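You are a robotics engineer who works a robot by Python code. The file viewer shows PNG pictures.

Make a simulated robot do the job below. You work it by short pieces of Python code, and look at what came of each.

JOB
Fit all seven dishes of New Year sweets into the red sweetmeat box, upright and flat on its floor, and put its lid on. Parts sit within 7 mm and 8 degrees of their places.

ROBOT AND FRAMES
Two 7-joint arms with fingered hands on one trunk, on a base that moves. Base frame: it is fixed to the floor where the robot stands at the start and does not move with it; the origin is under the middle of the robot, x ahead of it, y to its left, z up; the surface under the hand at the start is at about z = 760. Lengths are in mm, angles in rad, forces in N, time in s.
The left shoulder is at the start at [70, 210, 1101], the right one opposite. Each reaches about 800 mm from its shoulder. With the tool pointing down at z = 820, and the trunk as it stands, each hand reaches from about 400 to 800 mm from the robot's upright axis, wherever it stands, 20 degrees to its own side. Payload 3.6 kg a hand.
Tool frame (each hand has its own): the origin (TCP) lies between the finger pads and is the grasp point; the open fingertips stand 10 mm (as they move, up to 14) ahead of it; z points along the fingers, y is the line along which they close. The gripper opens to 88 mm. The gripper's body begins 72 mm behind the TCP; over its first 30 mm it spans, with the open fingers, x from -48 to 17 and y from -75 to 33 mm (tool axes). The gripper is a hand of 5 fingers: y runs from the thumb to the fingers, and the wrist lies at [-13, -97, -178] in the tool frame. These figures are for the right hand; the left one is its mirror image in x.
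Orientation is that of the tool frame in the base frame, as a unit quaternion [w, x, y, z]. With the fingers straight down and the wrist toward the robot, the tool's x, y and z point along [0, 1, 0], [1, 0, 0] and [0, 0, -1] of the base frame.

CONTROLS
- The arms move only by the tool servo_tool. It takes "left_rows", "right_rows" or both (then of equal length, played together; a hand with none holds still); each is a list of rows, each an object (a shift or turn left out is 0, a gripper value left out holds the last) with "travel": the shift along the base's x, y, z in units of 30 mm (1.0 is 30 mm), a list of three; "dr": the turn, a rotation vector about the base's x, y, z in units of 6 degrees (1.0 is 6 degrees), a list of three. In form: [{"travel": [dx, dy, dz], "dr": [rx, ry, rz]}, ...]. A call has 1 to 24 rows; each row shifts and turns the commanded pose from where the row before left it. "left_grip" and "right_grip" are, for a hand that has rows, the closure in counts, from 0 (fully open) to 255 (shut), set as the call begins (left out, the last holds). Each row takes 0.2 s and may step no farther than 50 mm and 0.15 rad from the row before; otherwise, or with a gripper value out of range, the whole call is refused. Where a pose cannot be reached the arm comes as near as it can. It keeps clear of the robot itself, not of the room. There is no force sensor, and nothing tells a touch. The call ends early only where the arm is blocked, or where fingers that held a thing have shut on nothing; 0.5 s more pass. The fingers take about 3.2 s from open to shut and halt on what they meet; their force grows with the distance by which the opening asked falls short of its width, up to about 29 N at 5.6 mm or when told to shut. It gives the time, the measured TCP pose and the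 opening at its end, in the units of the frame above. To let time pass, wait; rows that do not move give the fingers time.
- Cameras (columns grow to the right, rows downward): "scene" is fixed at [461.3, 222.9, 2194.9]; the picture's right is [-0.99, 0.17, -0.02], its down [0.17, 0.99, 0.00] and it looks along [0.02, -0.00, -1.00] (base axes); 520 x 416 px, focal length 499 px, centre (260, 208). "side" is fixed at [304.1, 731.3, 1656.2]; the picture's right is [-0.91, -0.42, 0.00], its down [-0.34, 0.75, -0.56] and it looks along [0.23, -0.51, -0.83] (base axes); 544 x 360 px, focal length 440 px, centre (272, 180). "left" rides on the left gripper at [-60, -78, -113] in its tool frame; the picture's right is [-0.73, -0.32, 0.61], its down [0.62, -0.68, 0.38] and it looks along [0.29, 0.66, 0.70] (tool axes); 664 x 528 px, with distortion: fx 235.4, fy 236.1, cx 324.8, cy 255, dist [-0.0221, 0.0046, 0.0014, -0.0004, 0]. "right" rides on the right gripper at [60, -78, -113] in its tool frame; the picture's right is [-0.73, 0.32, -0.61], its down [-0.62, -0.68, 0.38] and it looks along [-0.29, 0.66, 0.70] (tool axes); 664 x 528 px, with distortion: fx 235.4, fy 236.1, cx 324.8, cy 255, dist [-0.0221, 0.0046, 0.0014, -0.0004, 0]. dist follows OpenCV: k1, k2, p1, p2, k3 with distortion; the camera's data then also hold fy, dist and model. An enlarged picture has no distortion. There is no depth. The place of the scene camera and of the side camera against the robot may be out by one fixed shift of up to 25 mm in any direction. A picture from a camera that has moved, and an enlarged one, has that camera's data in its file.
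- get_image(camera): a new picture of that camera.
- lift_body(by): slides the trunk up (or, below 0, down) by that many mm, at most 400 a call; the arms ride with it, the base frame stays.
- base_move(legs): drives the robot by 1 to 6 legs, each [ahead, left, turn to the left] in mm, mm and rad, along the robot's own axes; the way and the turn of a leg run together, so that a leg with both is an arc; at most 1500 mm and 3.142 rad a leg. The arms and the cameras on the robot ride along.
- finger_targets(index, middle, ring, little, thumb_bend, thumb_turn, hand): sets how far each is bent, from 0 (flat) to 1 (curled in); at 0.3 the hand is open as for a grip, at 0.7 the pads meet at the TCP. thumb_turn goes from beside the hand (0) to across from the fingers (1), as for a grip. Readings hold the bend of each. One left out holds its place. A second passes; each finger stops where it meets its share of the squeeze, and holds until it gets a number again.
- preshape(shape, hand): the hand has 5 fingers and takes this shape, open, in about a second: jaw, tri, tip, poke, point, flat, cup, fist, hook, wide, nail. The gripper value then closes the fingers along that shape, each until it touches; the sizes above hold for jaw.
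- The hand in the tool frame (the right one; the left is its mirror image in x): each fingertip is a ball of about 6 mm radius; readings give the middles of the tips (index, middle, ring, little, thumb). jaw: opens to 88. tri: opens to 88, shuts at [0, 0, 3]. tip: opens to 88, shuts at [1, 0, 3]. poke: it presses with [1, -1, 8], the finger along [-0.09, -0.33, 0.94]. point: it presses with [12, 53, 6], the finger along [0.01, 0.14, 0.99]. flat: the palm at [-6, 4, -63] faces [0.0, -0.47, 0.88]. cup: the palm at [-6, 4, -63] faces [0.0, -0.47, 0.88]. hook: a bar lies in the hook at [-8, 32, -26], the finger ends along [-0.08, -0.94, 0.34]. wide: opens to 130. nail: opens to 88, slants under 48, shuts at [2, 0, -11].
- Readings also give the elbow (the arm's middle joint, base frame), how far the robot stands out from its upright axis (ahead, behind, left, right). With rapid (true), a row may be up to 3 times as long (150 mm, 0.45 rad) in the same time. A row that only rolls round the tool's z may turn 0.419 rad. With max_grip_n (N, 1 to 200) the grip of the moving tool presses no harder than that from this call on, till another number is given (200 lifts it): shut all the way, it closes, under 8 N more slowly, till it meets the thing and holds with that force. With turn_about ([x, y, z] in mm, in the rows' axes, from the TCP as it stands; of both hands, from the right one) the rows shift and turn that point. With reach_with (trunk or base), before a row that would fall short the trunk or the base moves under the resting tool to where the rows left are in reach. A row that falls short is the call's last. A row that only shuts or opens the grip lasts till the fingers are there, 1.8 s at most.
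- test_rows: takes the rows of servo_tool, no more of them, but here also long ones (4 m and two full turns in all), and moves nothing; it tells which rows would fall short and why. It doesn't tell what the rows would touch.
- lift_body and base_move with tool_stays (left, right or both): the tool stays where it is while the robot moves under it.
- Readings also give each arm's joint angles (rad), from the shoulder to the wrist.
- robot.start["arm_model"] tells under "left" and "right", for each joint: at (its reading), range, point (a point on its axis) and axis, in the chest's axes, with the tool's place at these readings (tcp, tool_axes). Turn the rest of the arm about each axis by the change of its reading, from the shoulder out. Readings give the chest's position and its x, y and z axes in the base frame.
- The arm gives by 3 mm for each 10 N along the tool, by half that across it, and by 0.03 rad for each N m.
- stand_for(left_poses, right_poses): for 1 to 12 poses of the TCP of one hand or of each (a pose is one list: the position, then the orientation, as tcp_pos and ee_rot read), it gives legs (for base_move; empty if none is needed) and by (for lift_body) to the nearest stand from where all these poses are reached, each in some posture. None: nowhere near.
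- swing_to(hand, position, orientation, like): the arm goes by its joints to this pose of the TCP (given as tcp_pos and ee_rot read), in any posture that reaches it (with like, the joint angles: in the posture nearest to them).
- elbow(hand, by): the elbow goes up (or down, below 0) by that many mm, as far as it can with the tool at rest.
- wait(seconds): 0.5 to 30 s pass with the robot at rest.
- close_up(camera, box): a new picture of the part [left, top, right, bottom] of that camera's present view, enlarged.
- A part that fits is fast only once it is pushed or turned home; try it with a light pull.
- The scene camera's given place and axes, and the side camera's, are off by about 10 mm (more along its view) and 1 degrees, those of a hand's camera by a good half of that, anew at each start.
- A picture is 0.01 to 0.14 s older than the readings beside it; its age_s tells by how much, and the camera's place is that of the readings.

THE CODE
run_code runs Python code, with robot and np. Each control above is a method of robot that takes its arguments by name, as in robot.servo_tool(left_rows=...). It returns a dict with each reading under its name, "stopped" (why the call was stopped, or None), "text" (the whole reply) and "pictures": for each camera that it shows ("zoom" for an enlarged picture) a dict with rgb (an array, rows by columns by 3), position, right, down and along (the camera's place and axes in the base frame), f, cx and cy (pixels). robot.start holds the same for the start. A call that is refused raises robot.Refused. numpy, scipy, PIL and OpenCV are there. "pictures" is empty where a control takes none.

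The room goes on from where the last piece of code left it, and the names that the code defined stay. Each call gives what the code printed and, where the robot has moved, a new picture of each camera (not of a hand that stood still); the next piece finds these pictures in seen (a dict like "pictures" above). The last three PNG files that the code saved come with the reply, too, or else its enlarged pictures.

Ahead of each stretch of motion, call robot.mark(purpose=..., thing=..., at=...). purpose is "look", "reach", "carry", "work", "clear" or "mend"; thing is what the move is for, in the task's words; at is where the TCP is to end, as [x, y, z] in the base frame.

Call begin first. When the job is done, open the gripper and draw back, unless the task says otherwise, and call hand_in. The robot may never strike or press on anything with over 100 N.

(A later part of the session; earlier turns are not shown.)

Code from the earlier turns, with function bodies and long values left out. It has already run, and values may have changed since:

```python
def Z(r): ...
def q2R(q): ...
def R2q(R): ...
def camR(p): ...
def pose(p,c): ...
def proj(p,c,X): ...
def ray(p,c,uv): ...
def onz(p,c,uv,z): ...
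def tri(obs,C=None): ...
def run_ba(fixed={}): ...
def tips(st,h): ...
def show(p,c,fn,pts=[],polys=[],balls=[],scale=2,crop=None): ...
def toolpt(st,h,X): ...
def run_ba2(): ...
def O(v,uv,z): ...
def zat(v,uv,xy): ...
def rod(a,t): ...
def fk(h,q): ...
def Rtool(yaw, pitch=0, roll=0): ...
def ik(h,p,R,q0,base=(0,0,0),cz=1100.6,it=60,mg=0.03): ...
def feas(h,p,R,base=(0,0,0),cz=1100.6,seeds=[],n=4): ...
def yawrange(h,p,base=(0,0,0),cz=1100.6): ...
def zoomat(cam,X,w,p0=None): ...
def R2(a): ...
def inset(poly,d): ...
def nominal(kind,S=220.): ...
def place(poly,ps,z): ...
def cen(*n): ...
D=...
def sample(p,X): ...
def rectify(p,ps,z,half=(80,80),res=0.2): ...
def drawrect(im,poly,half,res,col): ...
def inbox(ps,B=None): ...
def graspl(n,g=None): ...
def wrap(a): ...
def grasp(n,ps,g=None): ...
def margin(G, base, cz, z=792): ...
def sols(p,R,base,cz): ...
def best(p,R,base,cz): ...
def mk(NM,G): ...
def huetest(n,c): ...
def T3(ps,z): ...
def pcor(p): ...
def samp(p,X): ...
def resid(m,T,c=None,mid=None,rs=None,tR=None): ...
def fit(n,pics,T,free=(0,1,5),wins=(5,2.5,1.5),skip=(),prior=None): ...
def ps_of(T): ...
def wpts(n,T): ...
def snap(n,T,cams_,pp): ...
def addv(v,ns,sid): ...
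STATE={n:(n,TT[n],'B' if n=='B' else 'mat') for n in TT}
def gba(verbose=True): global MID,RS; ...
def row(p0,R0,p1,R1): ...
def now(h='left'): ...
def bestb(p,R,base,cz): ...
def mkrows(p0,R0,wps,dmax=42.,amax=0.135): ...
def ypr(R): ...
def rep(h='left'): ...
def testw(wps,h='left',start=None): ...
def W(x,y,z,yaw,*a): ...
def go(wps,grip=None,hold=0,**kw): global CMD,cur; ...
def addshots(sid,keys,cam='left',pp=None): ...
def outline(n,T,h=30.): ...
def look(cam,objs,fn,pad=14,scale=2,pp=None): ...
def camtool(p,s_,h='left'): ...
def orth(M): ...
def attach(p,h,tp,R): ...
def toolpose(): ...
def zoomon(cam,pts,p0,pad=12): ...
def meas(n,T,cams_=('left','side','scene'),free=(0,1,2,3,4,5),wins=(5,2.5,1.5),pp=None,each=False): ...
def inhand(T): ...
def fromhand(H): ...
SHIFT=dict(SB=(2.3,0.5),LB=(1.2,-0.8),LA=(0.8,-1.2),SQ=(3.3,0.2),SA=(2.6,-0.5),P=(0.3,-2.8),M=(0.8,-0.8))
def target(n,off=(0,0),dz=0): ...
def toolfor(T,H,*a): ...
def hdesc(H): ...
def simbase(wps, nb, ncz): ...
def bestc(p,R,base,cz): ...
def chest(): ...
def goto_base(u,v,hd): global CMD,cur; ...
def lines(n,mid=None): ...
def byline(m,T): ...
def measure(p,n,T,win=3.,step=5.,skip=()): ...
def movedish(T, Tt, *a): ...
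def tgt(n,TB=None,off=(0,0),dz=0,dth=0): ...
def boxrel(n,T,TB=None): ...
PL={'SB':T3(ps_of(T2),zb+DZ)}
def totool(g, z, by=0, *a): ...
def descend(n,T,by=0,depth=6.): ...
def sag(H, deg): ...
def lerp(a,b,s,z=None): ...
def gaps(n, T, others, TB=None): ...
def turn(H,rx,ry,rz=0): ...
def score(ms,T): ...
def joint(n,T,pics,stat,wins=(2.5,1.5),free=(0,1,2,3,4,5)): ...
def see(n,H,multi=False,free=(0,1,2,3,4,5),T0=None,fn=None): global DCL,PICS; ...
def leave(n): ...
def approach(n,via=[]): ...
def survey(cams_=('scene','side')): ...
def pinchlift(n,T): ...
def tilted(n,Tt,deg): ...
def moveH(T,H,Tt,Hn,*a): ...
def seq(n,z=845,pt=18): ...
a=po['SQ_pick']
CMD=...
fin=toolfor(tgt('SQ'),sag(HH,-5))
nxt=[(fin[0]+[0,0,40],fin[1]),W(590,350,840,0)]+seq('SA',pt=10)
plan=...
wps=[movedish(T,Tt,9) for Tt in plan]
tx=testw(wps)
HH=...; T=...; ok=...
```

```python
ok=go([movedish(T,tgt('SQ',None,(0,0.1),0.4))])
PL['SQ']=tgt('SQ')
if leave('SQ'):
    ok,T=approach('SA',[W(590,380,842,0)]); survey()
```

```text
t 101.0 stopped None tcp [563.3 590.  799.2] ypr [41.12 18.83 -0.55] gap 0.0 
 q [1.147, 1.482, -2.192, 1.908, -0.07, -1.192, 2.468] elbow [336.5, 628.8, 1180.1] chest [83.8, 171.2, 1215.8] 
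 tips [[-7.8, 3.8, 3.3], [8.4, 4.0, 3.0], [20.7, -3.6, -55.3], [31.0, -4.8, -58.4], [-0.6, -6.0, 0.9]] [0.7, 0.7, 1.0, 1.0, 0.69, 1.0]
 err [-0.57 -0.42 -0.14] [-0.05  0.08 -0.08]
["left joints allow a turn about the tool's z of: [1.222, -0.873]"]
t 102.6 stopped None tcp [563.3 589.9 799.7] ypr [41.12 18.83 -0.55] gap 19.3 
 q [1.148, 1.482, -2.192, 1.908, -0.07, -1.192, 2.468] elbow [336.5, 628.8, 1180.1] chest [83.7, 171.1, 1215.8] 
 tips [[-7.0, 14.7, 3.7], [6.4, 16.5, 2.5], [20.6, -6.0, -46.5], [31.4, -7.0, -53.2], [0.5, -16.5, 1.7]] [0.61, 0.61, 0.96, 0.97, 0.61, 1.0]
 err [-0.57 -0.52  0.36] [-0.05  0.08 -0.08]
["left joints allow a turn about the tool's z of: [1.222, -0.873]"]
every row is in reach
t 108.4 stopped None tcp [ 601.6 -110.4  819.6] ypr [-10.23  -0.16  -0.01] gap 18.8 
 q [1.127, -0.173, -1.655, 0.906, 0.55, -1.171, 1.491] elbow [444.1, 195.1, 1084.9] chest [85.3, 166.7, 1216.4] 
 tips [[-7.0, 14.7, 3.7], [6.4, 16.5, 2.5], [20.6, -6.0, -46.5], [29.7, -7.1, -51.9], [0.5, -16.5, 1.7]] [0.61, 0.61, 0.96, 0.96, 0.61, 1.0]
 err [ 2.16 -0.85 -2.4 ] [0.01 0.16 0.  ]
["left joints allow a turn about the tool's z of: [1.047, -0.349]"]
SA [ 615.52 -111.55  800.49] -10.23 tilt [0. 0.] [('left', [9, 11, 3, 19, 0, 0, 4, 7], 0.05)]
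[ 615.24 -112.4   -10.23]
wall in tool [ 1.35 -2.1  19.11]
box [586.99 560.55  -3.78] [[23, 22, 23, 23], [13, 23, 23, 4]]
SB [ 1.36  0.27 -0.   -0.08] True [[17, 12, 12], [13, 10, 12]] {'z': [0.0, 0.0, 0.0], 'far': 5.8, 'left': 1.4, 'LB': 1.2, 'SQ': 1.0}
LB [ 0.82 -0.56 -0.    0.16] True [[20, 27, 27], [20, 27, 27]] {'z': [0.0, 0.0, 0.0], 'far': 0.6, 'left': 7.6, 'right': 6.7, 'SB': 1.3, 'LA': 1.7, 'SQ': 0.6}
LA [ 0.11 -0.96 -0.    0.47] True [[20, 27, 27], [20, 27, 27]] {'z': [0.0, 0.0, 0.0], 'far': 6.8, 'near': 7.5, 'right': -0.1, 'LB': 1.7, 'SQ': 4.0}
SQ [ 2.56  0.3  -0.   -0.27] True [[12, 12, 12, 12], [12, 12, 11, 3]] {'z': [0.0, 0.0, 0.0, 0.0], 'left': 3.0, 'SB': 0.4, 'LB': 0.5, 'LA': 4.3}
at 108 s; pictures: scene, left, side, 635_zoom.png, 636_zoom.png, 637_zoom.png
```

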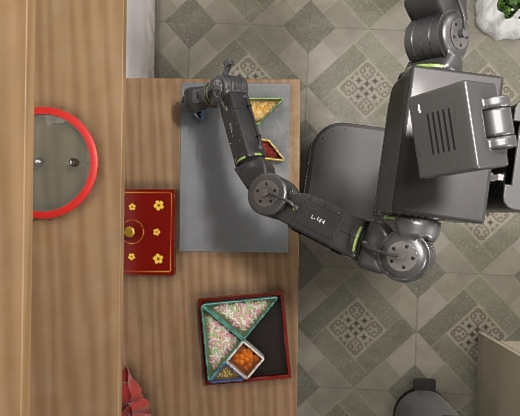

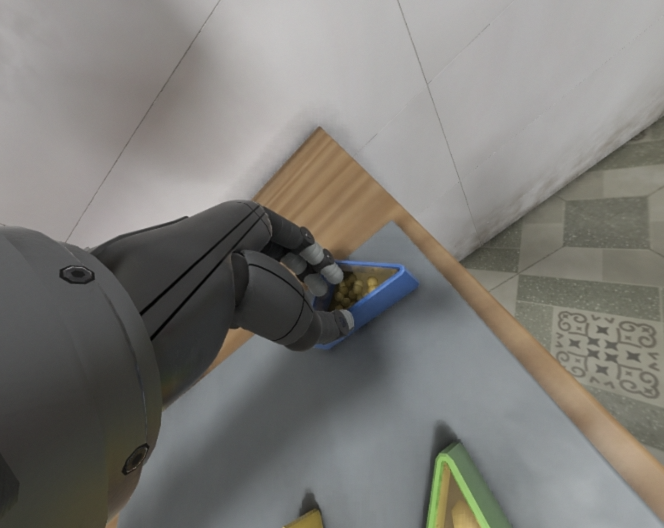

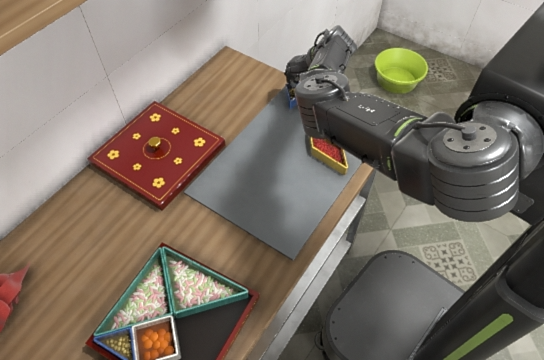

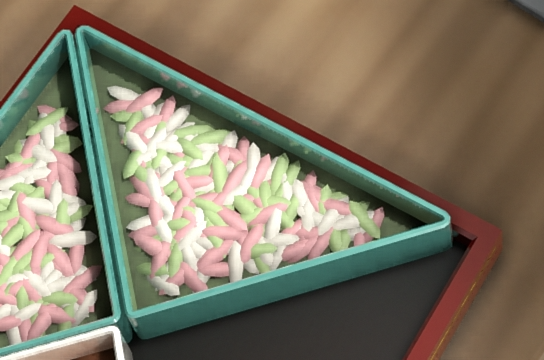

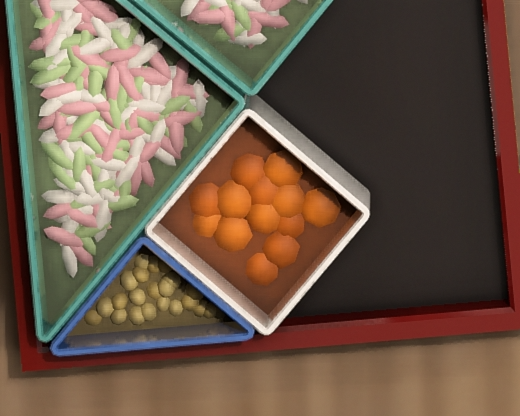

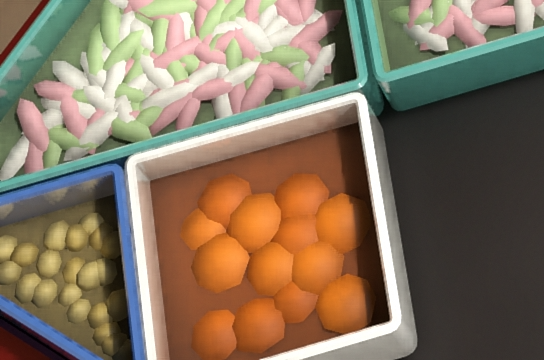

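```python
for s_ in [(2.6,0.8),(2.9,1.1),(3.0,1.3)]:
    SHIFT['SA']=s_; print(s_,gaps('SA',tgt('SA'),PL))
SHIFT['SA']=(2.7,1.2)
ok,T=descend('SA',T,-3,5.0)
if ok: T,HH=pinchlift('SA',T)
```

```text
(2.6, 0.8) {'z': [0.0, 0.0, 0.0], 'LB': 1.2, 'LA': 0.5, 'SQ': 0.9}
(2.9, 1.1) {'z': [0.0, 0.0, 0.0], 'LB': 1.2, 'LA': 0.5, 'SQ': 0.4}
(3.0, 1.3) {'z': [0.0, 0.0, 0.0], 'LB': 1.3, 'LA': 0.6, 'SQ': 0.2}
t 110.0 stopped None tcp [ 595.7 -107.3  795.9] ypr [-10.23  -0.16  -0.01] gap 18.8 
 q [1.082, -0.185, -1.67, 0.86, 0.515, -1.133, 1.506] elbow [435.9, 191.4, 1073.1] chest [85.2, 166.5, 1216.4] 
 tips [[-7.0, 14.7, 3.7], [6.4, 16.5, 2.5], [20.6, -6.0, -46.5], [29.7, -7.1, -51.9], [0.5, -16.5, 1.7]] [0.61, 0.61, 0.96, 0.96, 0.61, 1.0]
 err [ 1.09  0.01 -1.99] [0.03 0.32 0.01]
["left joints allow a turn about the tool's z of: [0.873, -0.175]"]
SA [ 614.17 -111.9   800.32] -10.21 tilt [0. 0.] [('left', [12, 11, 0, 11, 0, 0, 0, 7], 0.01)]
wall in tool [-1.25  2.93 -4.43]
t 111.8 stopped None tcp [ 595.7 -107.1  796.1] ypr [-10.14  -0.09   0.07] gap 0.1 
 q [1.082, -0.183, -1.67, 0.862, 0.513, -1.133, 1.508] elbow [435.9, 191.4, 1073.1] chest [85.1, 166.7, 1216.4] 
 tips [[-7.2, 3.3, 3.5], [7.5, 4.6, 1.3], [19.4, -5.4, -52.1], [30.0, -5.4, -57.3], [0.1, -5.9, 2.3]] [0.7, 0.71, 0.99, 1.0, 0.68, 1.0]
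 err [ 1.09  0.21 -1.79] [0.1  0.23 0.1 ]
["left joints allow a turn about the tool's z of: [0.873, -0.175]"]
   [('left', [8, 12, 0, 19, 0, 0, 0, 8]), ('side', [7, 2, 7, 7, 0, 9]), ('scene', [3, 3, 2, 4, 0, 0, 0, 7])] [('B', 0), ('LB', 0)] dc [-0.54 -0.73  0.02  0.04 -0.03 -0.01]
SA hand (array([-1.95, 15.33, -5.17]), array([-2.54, -1.47,  1.54])) rel [ 105.11 -668.93   -2.73   -8.91] tilt [ 1.12 -1.91] 
   {'z': [-1.0, -3.6, -3.5], 'far': 8.9, 'right': -603.5}
t 113.1 stopped None tcp [ 595.3 -105.8  852.9] ypr [-10.23  -0.16  -0.01] gap 0.1 
 q [1.164, -0.112, -1.604, 1.063, 0.55, -1.283, 1.492] elbow [455.6, 209.2, 1096.2] chest [85.3, 166.8, 1216.4] 
 tips [[-7.3, 4.1, 3.8], [6.9, 4.9, 3.1], [21.5, -5.0, -55.1], [31.4, -5.2, -60.1], [0.7, -7.1, 1.1]] [0.7, 0.71, 1.0, 1.0, 0.68, 1.0]
 err [ 0.69  1.51 -0.99] [0.03 0.32 0.01]
["left joints allow a turn about the tool's z of: [1.745, -0.524]"]
   [('left', [8, 12, 0, 18, 0, 0, 0, 7]), ('side', [0, 0, 8]), ('scene', [1, 3, 0, 5, 0, 0, 3, 6])] [('B', 0), ('LB', 0), ('LA', 0)] dc [ 0.1  -1.18 -0.14  0.09  0.01 -0.  ]
SA hand (array([-2.45, 15.67, -3.99]), array([-3.21, -7.71,  2.63])) rel [ 103.3  -668.65   52.75   -9.88] tilt [ 6.96 -4.32] 
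   {'z': [57.1, 53.0, 48.8], 'far': 12.6, 'right': -602.3}
at 113 s; pictures: scene, left, side, a.png
```

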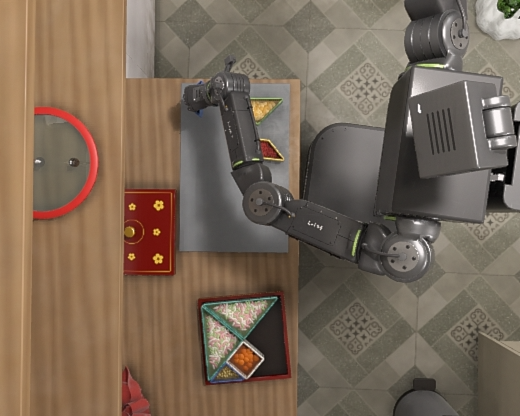

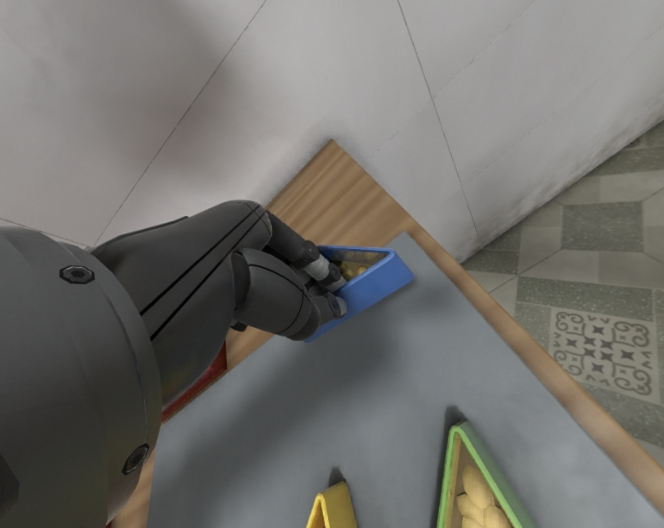

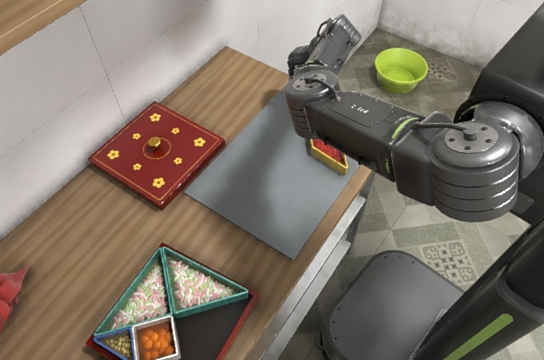

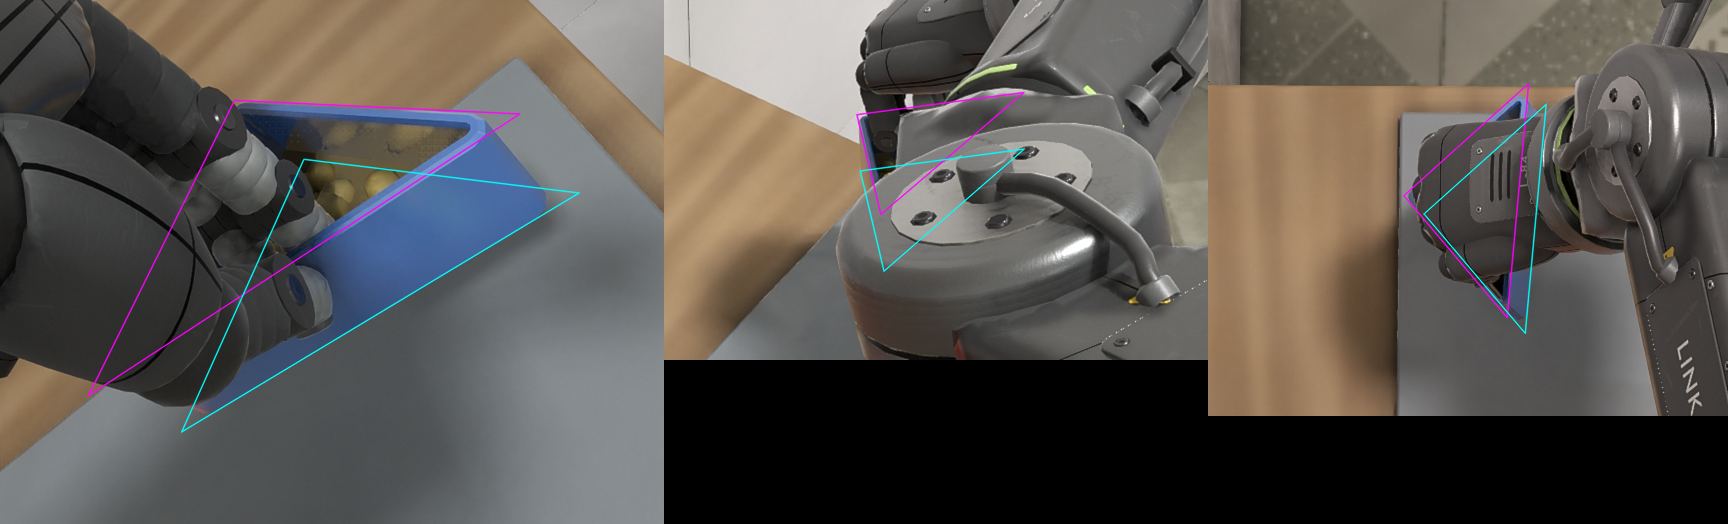

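```python
Hp=sag(HH,5); w=toolfor(tgt('SA',None,(-10,0),46),Hp); fin=toolfor(tgt('SA'),Hp)
tx=testw([w,fin,w]+seq('P',pt=12)+seq('M',pt=12)); print(w[0],ypr(w[1]),tx)
if 'every' in tx:
    ok=go([w]); T,HH=see('SA',Hp,multi=True,fn='a.png')
```

```text
[527.95 566.95 844.39] [ 0.06 12.53 -3.13] every row is in reach
t 117.7 stopped None tcp [532.2 569.6 840.5] ypr [ 0.24 12.34 -2.96] gap 0.1 
 q [1.194, 1.871, -2.143, 1.979, -0.66, -0.384, 2.3] elbow [232.2, 658.7, 1228.2] chest [83.6, 169.2, 1215.5] 
 tips [[-7.6, 3.5, 4.7], [7.9, 5.2, 3.1], [20.3, -3.7, -55.2], [31.4, -5.2, -60.1], [0.7, -7.1, 1.1]] [0.7, 0.71, 1.0, 1.0, 0.68, 1.0]
 err [ 4.25  2.65 -3.89] [0.17 0.19 0.21]
["left joints allow a turn about the tool's z of: [0.175, -2.094]"]
   [('left', [8, 12, 0, 19, 0, 0, 2, 6]), ('side', [2, 7, 1, 4, 0, 0, 8, 4]), ('scene', [8, 12, 4, 0, 10, 0, 0, 4, 2])] [('B', 47), ('SB', 0), ('LB', 45), ('LA', 80), ('SQ', 19)] dc [ 0.51 -0.06  0.31 -0.04  0.03  0.05]
SA hand (array([-2.17, 15.93, -3.22]), array([-3.51, -9.7 ,  1.54])) rel [-2.8   3.97 41.93  0.05] tilt [-2.7   0.75] 
   {'z': [40.8, 41.7, 43.5], 'LB': 6.7, 'LA': 6.0, 'SQ': 2.1}
at 118 s; pictures: scene, left, side, a.png
```

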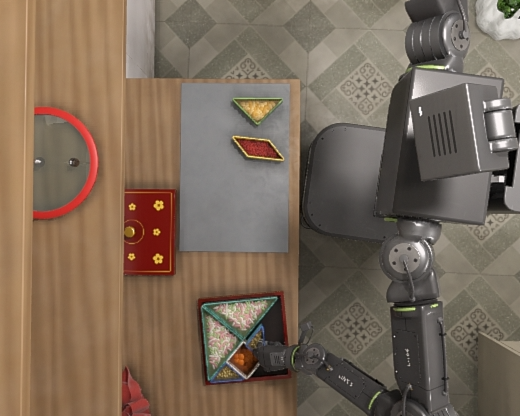

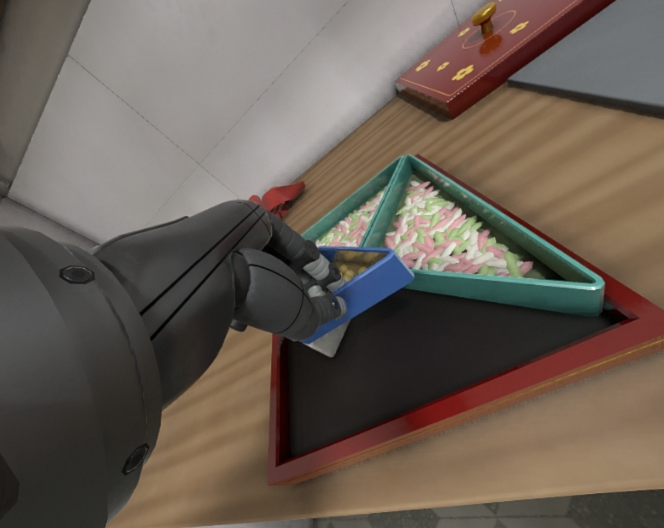

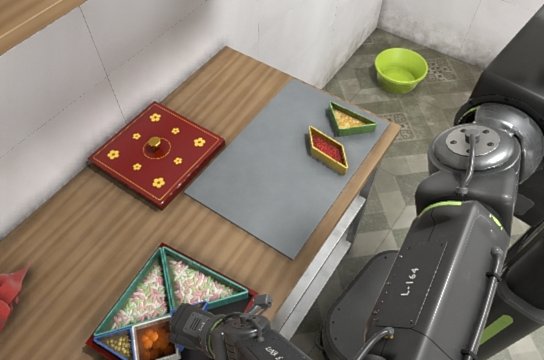

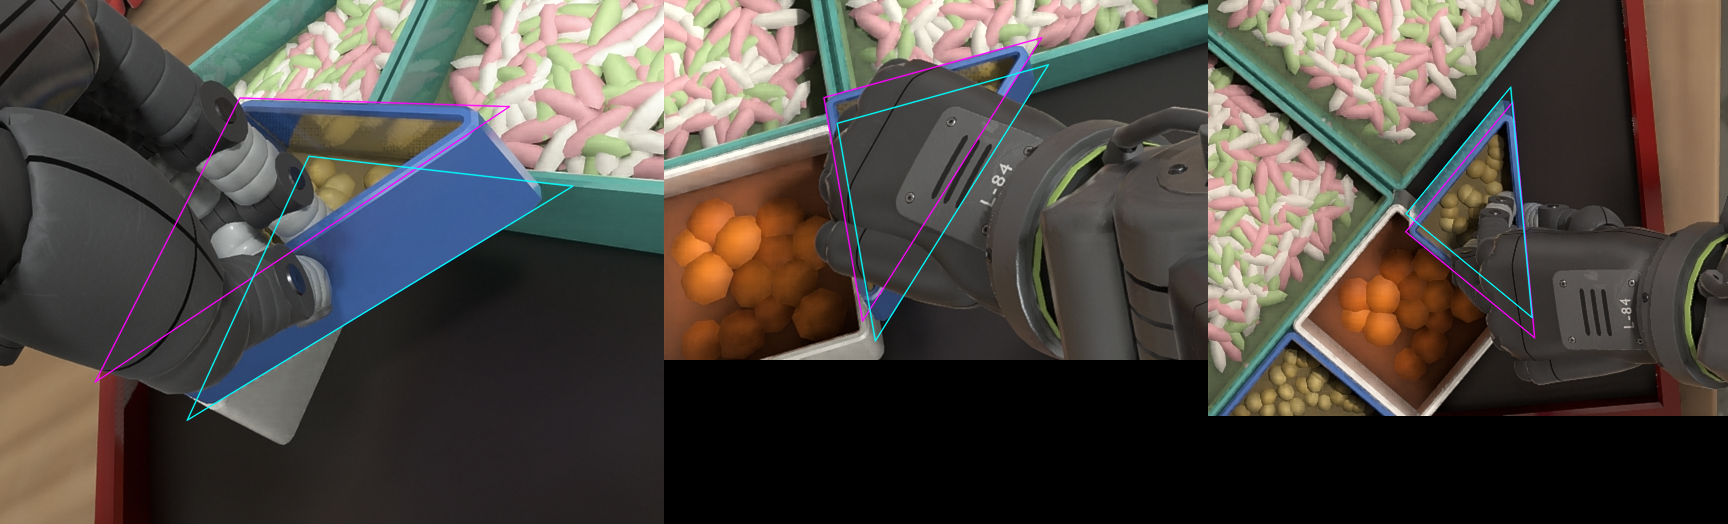

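```python
plan=[tgt('SA',None,(-8,0),37),tgt('SA',None,(-8,0),9),tgt('SA',None,(-3.5,0),3.5)]
wps=[movedish(T,Tt,d_) for Tt,d_ in zip(plan,(4,9,9))]; tx=testw(wps); print(tx)
if 'every' in tx:
    ok=go(wps); T,HH=see('SA',HH,fn='a.png'); g_=gaps('SA',T,PL)
    if ok and min(g_['z'])<7 and max(g_['z'])<10:
        ok=go([movedish(T,tgt('SA',None,(0,0),0.4),3)]); T,HH=see('SA',HH,fn='a.png')
```

```text
every row is in reach
t 119.6 stopped None tcp [531.9 563.8 801.8] ypr [-0.39  9.66 -2.16] gap 0.1 
 q [1.182, 1.747, -2.218, 1.901, -0.688, -0.44, 2.374] elbow [265.7, 654.4, 1210.4] chest [84.0, 169.3, 1215.5] 
 tips [[-7.6, 3.5, 4.7], [7.9, 5.2, 3.1], [20.3, -3.7, -55.2], [31.4, -5.2, -60.1], [0.7, -7.1, 1.1]] [0.7, 0.71, 1.0, 1.0, 0.68, 1.0]
 err [ 1.7  -0.15 -4.9 ] [ 0.2   0.17 -0.22]
["left joints allow a turn about the tool's z of: [0.175, -2.094]"]
   [('left', [8, 12, 0, 19, 0, 0, 2, 8]), ('side', [3, 6, 3, 5, 0, 0, 8, 8]), ('scene', [7, 12, 3])] [('B', 43), ('SB', 0), ('LB', 47), ('LA', 88), ('SQ', 12)] dc [-0.75 -0.98 -0.86 -0.04  0.03  0.07]
SA hand (array([-2.29, 16.03, -2.94]), array([-3.28, -9.94,  1.76])) rel [-3.15 -1.85  4.2  -0.22] tilt [ 0.22 -0.24] 
   {'z': [4.4, 4.1, 4.1], 'LB': 5.1, 'LA': 2.7, 'SQ': 6.9}
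t 120.5 stopped None tcp [536.5 566.7 800.5] ypr [ 0.32  9.89 -2.79] gap 0.1 
 q [1.197, 1.731, -2.236, 1.871, -0.723, -0.435, 2.431] elbow [271.0, 653.1, 1210.6] chest [83.8, 169.3, 1215.5] 
 tips [[-7.6, 3.5, 4.7], [7.9, 5.2, 3.1], [20.3, -3.7, -55.2], [31.4, -5.2, -60.1], [0.7, -7.1, 1.1]] [0.7, 0.71, 1.0, 1.0, 0.68, 1.0]
 err [ 0.3   0.12 -2.32] [-0.18  0.17  0.16]
["left joints allow a turn about the tool's z of: [0.175, -2.094]"]
   [('left', [8, 12, 0, 19, 0, 0, 1, 7]), ('side', [3, 6, 0, 4, 0, 0, 1, 7]), ('scene', [9, 12, 3])] [('B', 28), ('SB', 0), ('LB', 47), ('LA', 87), ('SQ', 12)] dc [-0.1  -0.25  0.93  0.04 -0.02  0.09]
SA hand (array([-2.32, 16.  , -2.94]), array([-3.41, -9.95,  1.79])) rel [2.25 1.85 1.34 0.21] tilt [-0.08  0.31] 
   {'z': [1.1, 1.6, 1.4], 'LB': 2.2, 'LA': 1.5, 'SQ': 0.3}
at 121 s; pictures: scene, left, side, a.png
```

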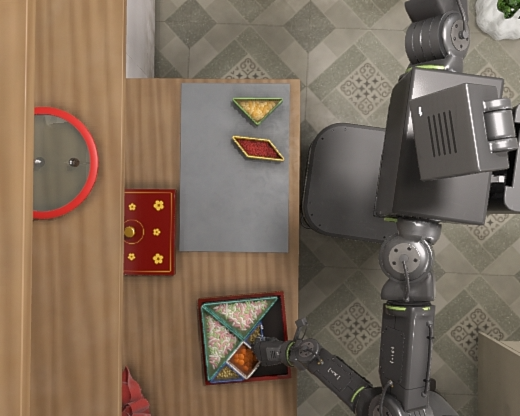

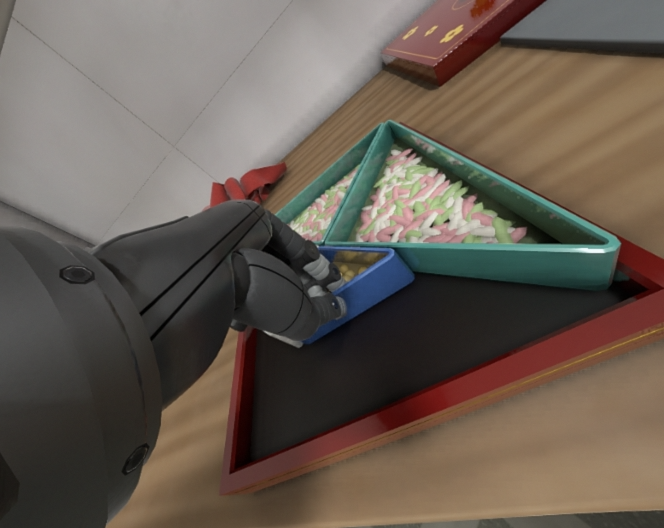

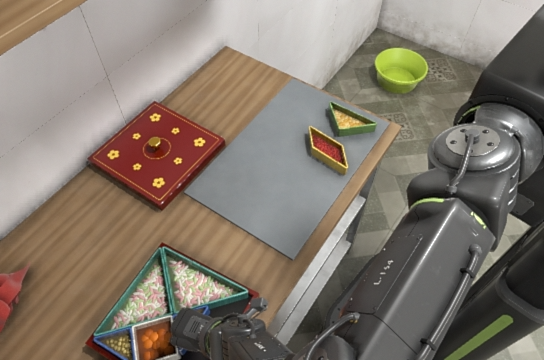

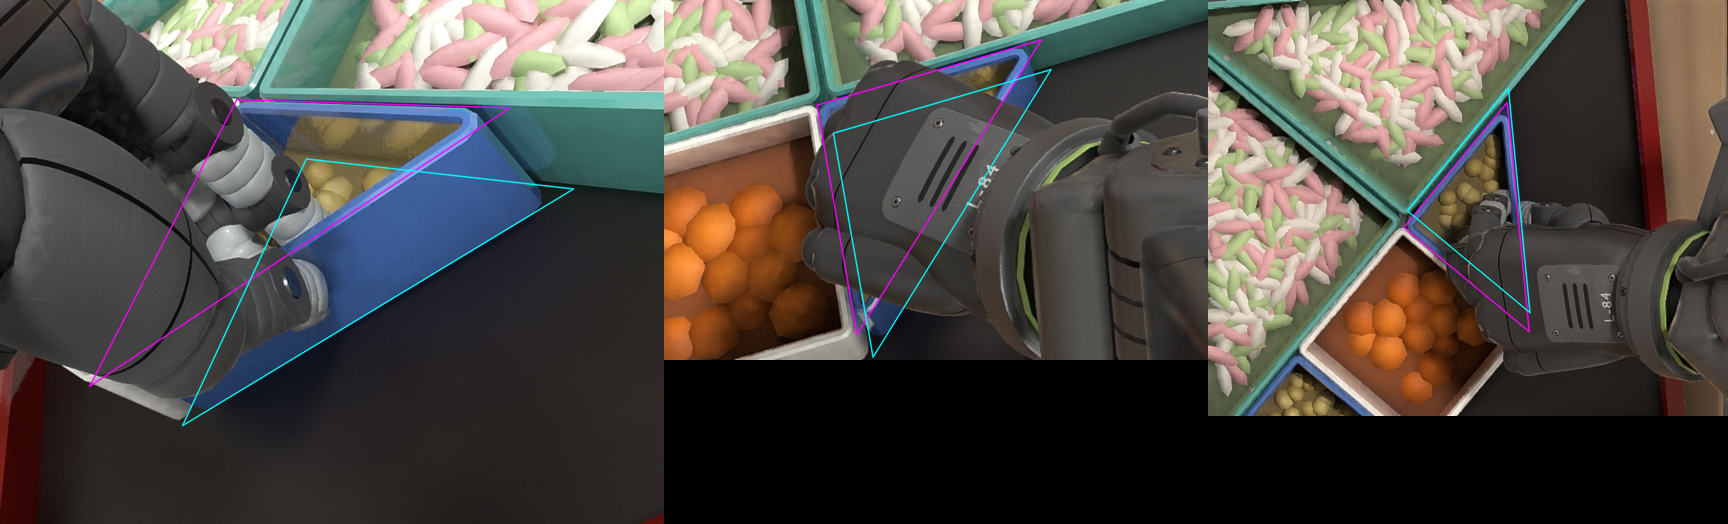

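```python
ok=go([movedish(T,tgt('SA',None,(0.3,0),0.3))])
PL['SA']=tgt('SA')
if leave('SA'):
    ok,T=approach('P'); survey()
```

```text
t 121.2 stopped None tcp [538.5 567.2 799.3] ypr [-0.37  9.99 -2.33] gap 0.1 
 q [1.194, 1.721, -2.234, 1.866, -0.721, -0.438, 2.421] elbow [274.8, 651.7, 1208.6] chest [83.7, 169.2, 1215.5] 
 tips [[-7.6, 3.5, 4.7], [7.9, 5.2, 3.1], [20.3, -3.7, -55.2], [31.4, -5.2, -60.1], [0.7, -7.1, 1.1]] [0.7, 0.71, 1.0, 1.0, 0.68, 1.0]
 err [ 1.57  1.31 -2.51] [-0.03 -0.01 -0.23]
["left joints allow a turn about the tool's z of: [0.175, -2.094]"]
t 122.6 stopped None tcp [538.5 567.1 799.3] ypr [-0.37  9.99 -2.33] gap 19.2 
 q [1.194, 1.721, -2.234, 1.866, -0.721, -0.438, 2.423] elbow [274.8, 651.7, 1208.6] chest [83.7, 169.2, 1215.5] 
 tips [[-6.7, 15.7, 4.0], [7.3, 15.2, 3.1], [20.9, -7.0, -48.9], [30.9, -6.2, -55.3], [0.2, -15.9, 1.3]] [0.61, 0.62, 0.97, 0.99, 0.61, 1.0]
 err [ 1.57  1.21 -2.51] [-0.03 -0.01 -0.23]
["left joints allow a turn about the tool's z of: [0.175, -2.094]"]
every row is in reach
t 127.7 stopped None tcp [470.9  69.  820.6] ypr [-105.51   -0.      0.  ] gap 19.0 
 q [1.382, 0.571, -2.056, 1.819, 1.475, -0.428, -0.354] elbow [505.7, 410.0, 1151.2] chest [84.5, 168.7, 1215.7] 
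 tips [[-6.7, 15.7, 4.0], [7.3, 15.2, 3.1], [21.0, -6.5, -47.2], [31.2, -6.7, -53.0], [0.2, -15.9, 1.3]] [0.61, 0.62, 0.95, 0.97, 0.61, 1.0]
 err [-0.2   2.61 -1.4 ] [ 0.    0.   -0.08]
["left joints allow a turn about the tool's z of: [0.0, 0.0]"]
P [463.69  42.46 801.46] -15.42 tilt [0. 0.] [('left', [12, 4, 0, 16, 0, 0, 0, 18, 7], 0.11)]
[464.38  42.08 -15.44]
wall in tool [ 0.11  2.28 19.14]
box [586.93 560.57  -3.83] [[15, 0, 22, 23], [9, 23, 9, 5]]
SB [ 1.39  0.36 -0.   -0.27] True [[17, 12, 12], [13, 10, 12]] {'z': [0.0, 0.0, 0.0], 'far': 5.7, 'left': 1.1, 'LB': 1.2, 'SQ': 0.7}
LB [ 0.85 -0.49 -0.    0.15] True [[20, 27, 27], [20, 27, 27]] {'z': [0.0, 0.0, 0.0], 'far': 0.6, 'left': 7.5, 'right': 6.7, 'SB': 1.2, 'LA': 1.7, 'SQ': 0.5, 'SA': 1.4}
LA [ 0.15 -1.16 -0.    0.54] True [[8, 27, 7], [20, 27, 27]] {'z': [0.0, 0.0, 0.0], 'far': 6.7, 'near': 7.6, 'right': -0.4, 'LB': 1.7, 'SQ': 4.5, 'SA': 0.8}
SQ [ 2.74  0.58 -0.   -0.21] True [[12, 12, 12, 12], [12, 12, 11, 3]] {'z': [0.0, 0.0, 0.0, 0.0], 'left': 2.7, 'SB': 0.3, 'LB': 0.6, 'LA': 4.8, 'SA': 0.9}
SA [ 3.37  1.01 -0.   -0.16] True [[13, 8, 12], [17, 12, 12]] {'z': [0.0, 0.0, 0.0], 'LB': 0.8, 'LA': 0.2, 'SQ': 0.6}
at 128 s; pictures: scene, left, side, 719_zoom.png, 720_zoom.png, 721_zoom.png
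```

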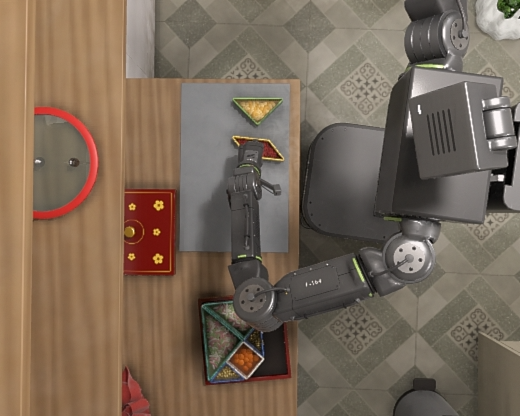

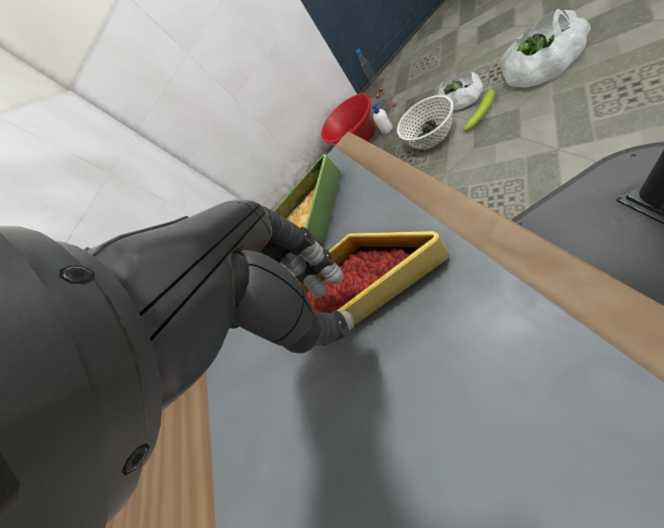

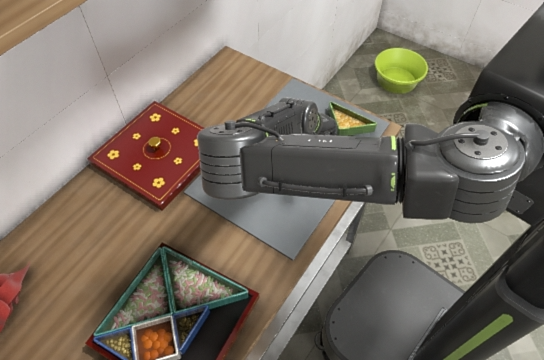

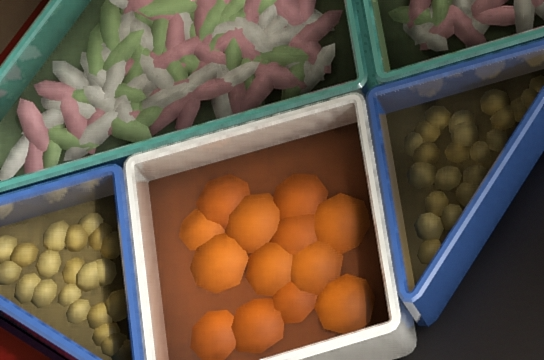

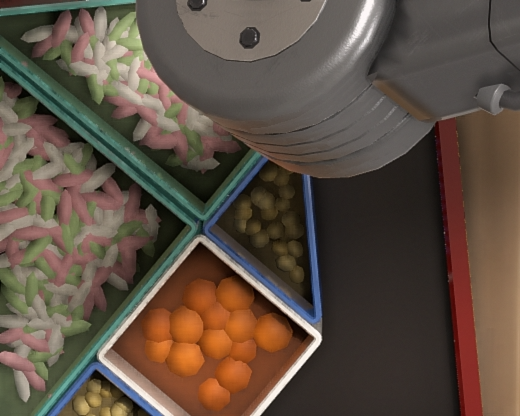

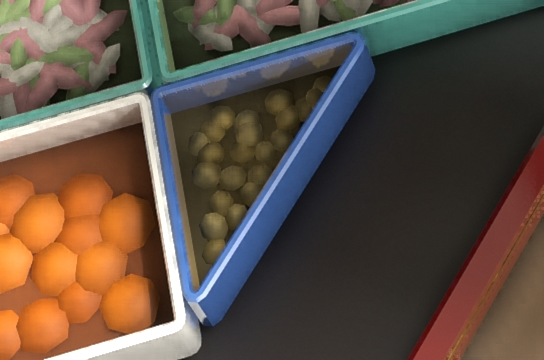

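```python
for s_ in [(0,0),(1,-1),(1.5,-1.5),(1,-2)]:
    SHIFT['P']=s_; print(s_,gaps('P',tgt('P'),PL))
ok,T=descend('P',T,0,5.5)
if ok: T,HH=pinchlift('P',T)
```

```text
(0, 0) {'z': [0.0, 0.0, 0.0, 0.0], 'near': 1.7, 'right': 7.1, 'LA': 2.6, 'SQ': 9.3, 'SA': 4.6}
(1, -1) {'z': [0.0, 0.0, 0.0, 0.0], 'near': 2.7, 'right': 6.1, 'LA': 1.2, 'SQ': 9.3, 'SA': 3.6}
(1.5, -1.5) {'z': [0.0, 0.0, 0.0, 0.0], 'near': 3.2, 'right': 5.6, 'LA': 0.5, 'SQ': 9.3, 'SA': 3.1}
(1, -2) {'z': [0.0, 0.0, 0.0, 0.0], 'near': 2.7, 'right': 5.1, 'LA': 0.5, 'SQ': 10.0, 'SA': 3.6}
t 129.2 stopped None tcp [473.1  63.7 794.7] ypr [-105.51   -0.1    -0.13] gap 19.0 
 q [1.319, 0.534, -2.056, 1.738, 1.485, -0.4, -0.405] elbow [500.6, 401.8, 1133.7] chest [84.5, 168.7, 1215.7] 
 tips [[-6.7, 15.7, 4.0], [7.3, 15.2, 3.1], [21.0, -6.5, -47.2], [31.2, -6.7, -53.0], [0.2, -15.9, 1.3]] [0.61, 0.62, 0.95, 0.97, 0.61, 1.0]
 err [ 2.5  -0.47 -2.66] [ 0.13  0.1  -0.17]
["left joints allow a turn about the tool's z of: [0.0, 0.0]"]
P [464.07  41.22 801.77] -15.43 tilt [0. 0.] [('left', [12, 4, 0, 17, 0, 0, 0, 16, 7], 0.09)]
wall in tool [-2.73 -1.15 -7.06]
t 131.0 stopped None tcp [473.1  63.6 794.9] ypr [-105.51    0.02   -0.11] gap 0.0 
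 q [1.319, 0.534, -2.056, 1.738, 1.487, -0.4, -0.407] elbow [500.6, 401.8, 1133.7] chest [84.5, 168.6, 1215.7] 
 tips [[-7.9, 2.7, 3.9], [7.5, 3.1, 2.2], [20.8, -6.5, -51.4], [30.7, -6.4, -55.6], [0.1, -6.6, 2.2]] [0.7, 0.71, 0.99, 1.0, 0.68, 1.0]
 err [ 2.5  -0.57 -2.46] [ 0.02  0.11 -0.17]
["left joints allow a turn about the tool's z of: [0.0, 0.0]"]
   [('left', [12, 4, 0, 14, 0, 0, 0, 18, 8, 0, 0, 2]), ('side', [0, 0, 0]), ('scene', [12, 18, 6, 12])] [] dc [ 0.48  0.41 -0.43 -0.04  0.04 -0.01]
P hand (array([-2.85, 23.31, -7.28]), array([88.31, -0.13,  0.52])) rel [  -5.79 -497.14   -2.73 -103.39] tilt [ 0.09 -0.61] 
   {'z': [-2.2, -2.8, -3.3, -2.6], 'near': -46.2, 'right': -456.6}
t 132.4 stopped None tcp [472.7  66.2 850.9] ypr [-105.51   -0.      0.  ] gap 0.0 
 q [1.447, 0.59, -2.035, 1.876, 1.499, -0.473, -0.323] elbow [506.3, 411.8, 1168.3] chest [84.6, 168.6, 1215.5] 
 tips [[-7.9, 2.7, 3.9], [8.3, 5.9, 3.7], [20.5, -4.7, -54.8], [31.3, -4.7, -59.2], [1.4, -5.6, 0.9]] [0.7, 0.7, 1.0, 1.0, 0.68, 1.0]
 err [ 2.1   2.03 -2.46] [ 0.    0.   -0.17]
["left joints allow a turn about the tool's z of: [0.0, 0.0]"]
   [('left', [12, 6, 0, 14, 0, 0, 0, 19, 7]), ('side', [0, 3, 0]), ('scene', [12, 18, 6, 12, 0, 0, 3, 12, 7, 0, 1])] [] dc [-0.19  0.33  0.77 -0.07  0.01  0.01]
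P hand (array([-4.64, 25.35,  0.25]), array([83.89,  0.05, 16.81])) rel [  -6.49 -493.41   45.35 -107.79] tilt [ -6.18 -15.44] 
   {'z': [53.4, 39.7, 39.9, 53.5], 'near': -42.6, 'right': -452.8}
at 132 s; pictures: scene, left, side, a.png
```

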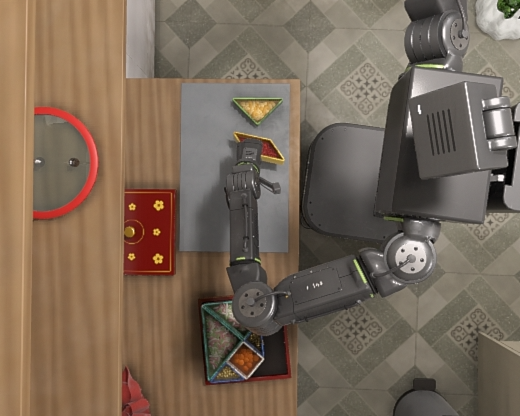

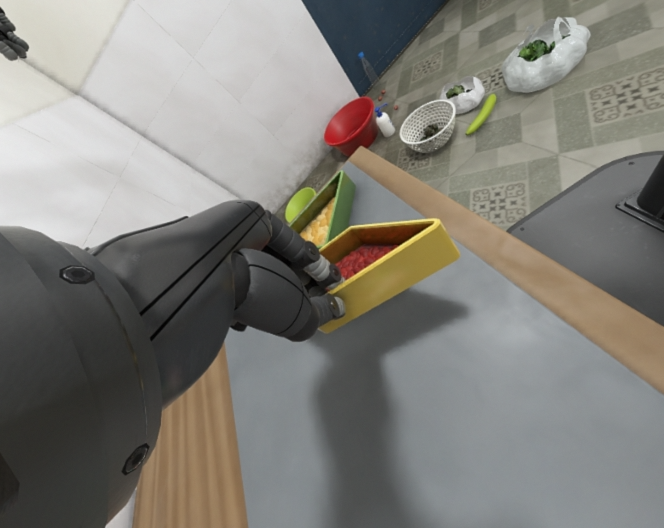

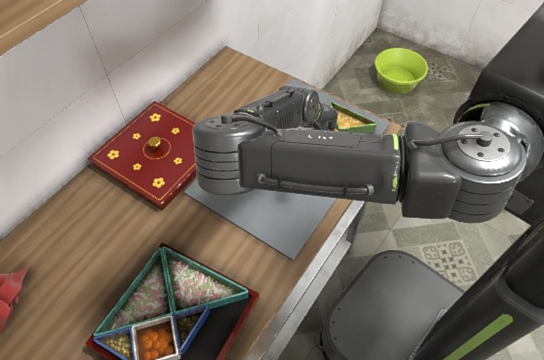

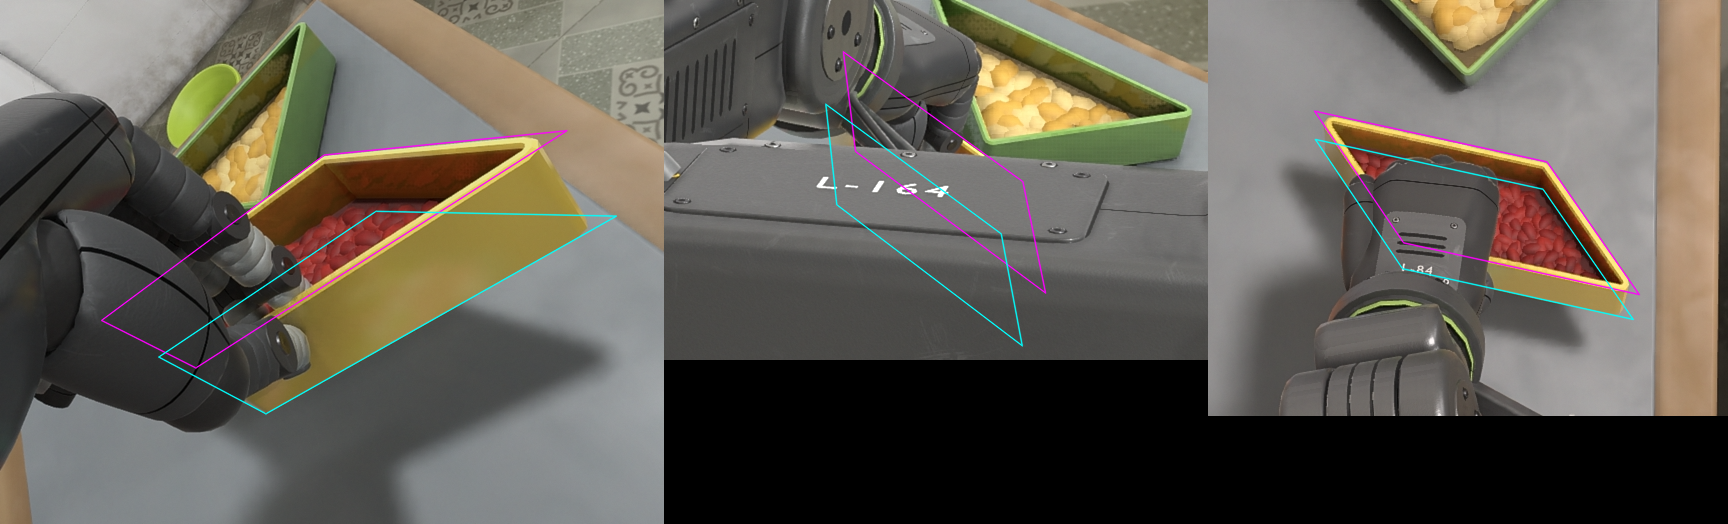

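```python
SHIFT['P']=(1.2,-1.8)
Hp=sag(HH,2); w=toolfor(tgt('P',None,(-6,6),46),Hp); fin=toolfor(tgt('P'),Hp); fin2=toolfor(tgt('P'),sag(Hp,-14))
m1=lerp(CMD,w,0.3); m1=(m1[0],Rtool(ypr(m1[1])[0],14))
tx=testw([m1,w,fin,fin2,(fin2[0]+[0,0,40],fin2[1])]+seq('M',pt=15)); print(w[0],ypr(w[1]),tx)
if 'every' in tx:
    ok=go([m1,w]); T,HH=see('P',Hp,multi=True,fn='a.png')
```

```text
[473.74 546.63 843.4 ] [ 2.65 18.7  -1.91] every row is in reach
t 136.1 stopped None tcp [476.4 547.  842. ] ypr [ 2.42 18.44 -1.79] gap 0.0 
 q [0.007, 1.808, -1.405, 2.152, -0.934, -0.986, 2.719] elbow [302.4, 641.4, 1257.1] chest [84.4, 168.8, 1215.7] 
 tips [[-6.9, 2.2, 4.0], [6.6, 4.6, 2.9], [20.5, -4.7, -54.8], [31.3, -4.7, -59.2], [1.4, -5.6, 0.9]] [0.7, 0.7, 1.0, 1.0, 0.68, 1.0]
 err [ 2.66  0.37 -1.4 ] [ 0.11  0.27 -0.19]
["left joints allow a turn about the tool's z of: [2.967, -1.222]"]
   [('left', [12, 6, 0, 13, 0, 0, 0, 19, 8]), ('side', [12, 18, 10, 7, 0, 0, 11, 7, 8, 0, 7]), ('scene', [12, 18, 9, 11])] [('B', 38), ('SB', 0), ('LB', 42), ('LA', 50), ('SQ', 3), ('SA', 0)] dc [ 0.16 -0.48  0.65  0.08  0.12 -0.02]
P hand (array([-5.27, 24.56,  0.45]), array([82.81,  0.04, 17.71])) rel [-1.98  3.52 44.63 -1.27] tilt [-0.84 -0.46] 
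   {'z': [43.6, 44.7, 45.6, 44.5], 'near': -1.7, 'right': 11.3, 'LA': 6.4, 'SQ': 7.2, 'SA': 5.1}
at 136 s; pictures: scene, left, side, a.png
```

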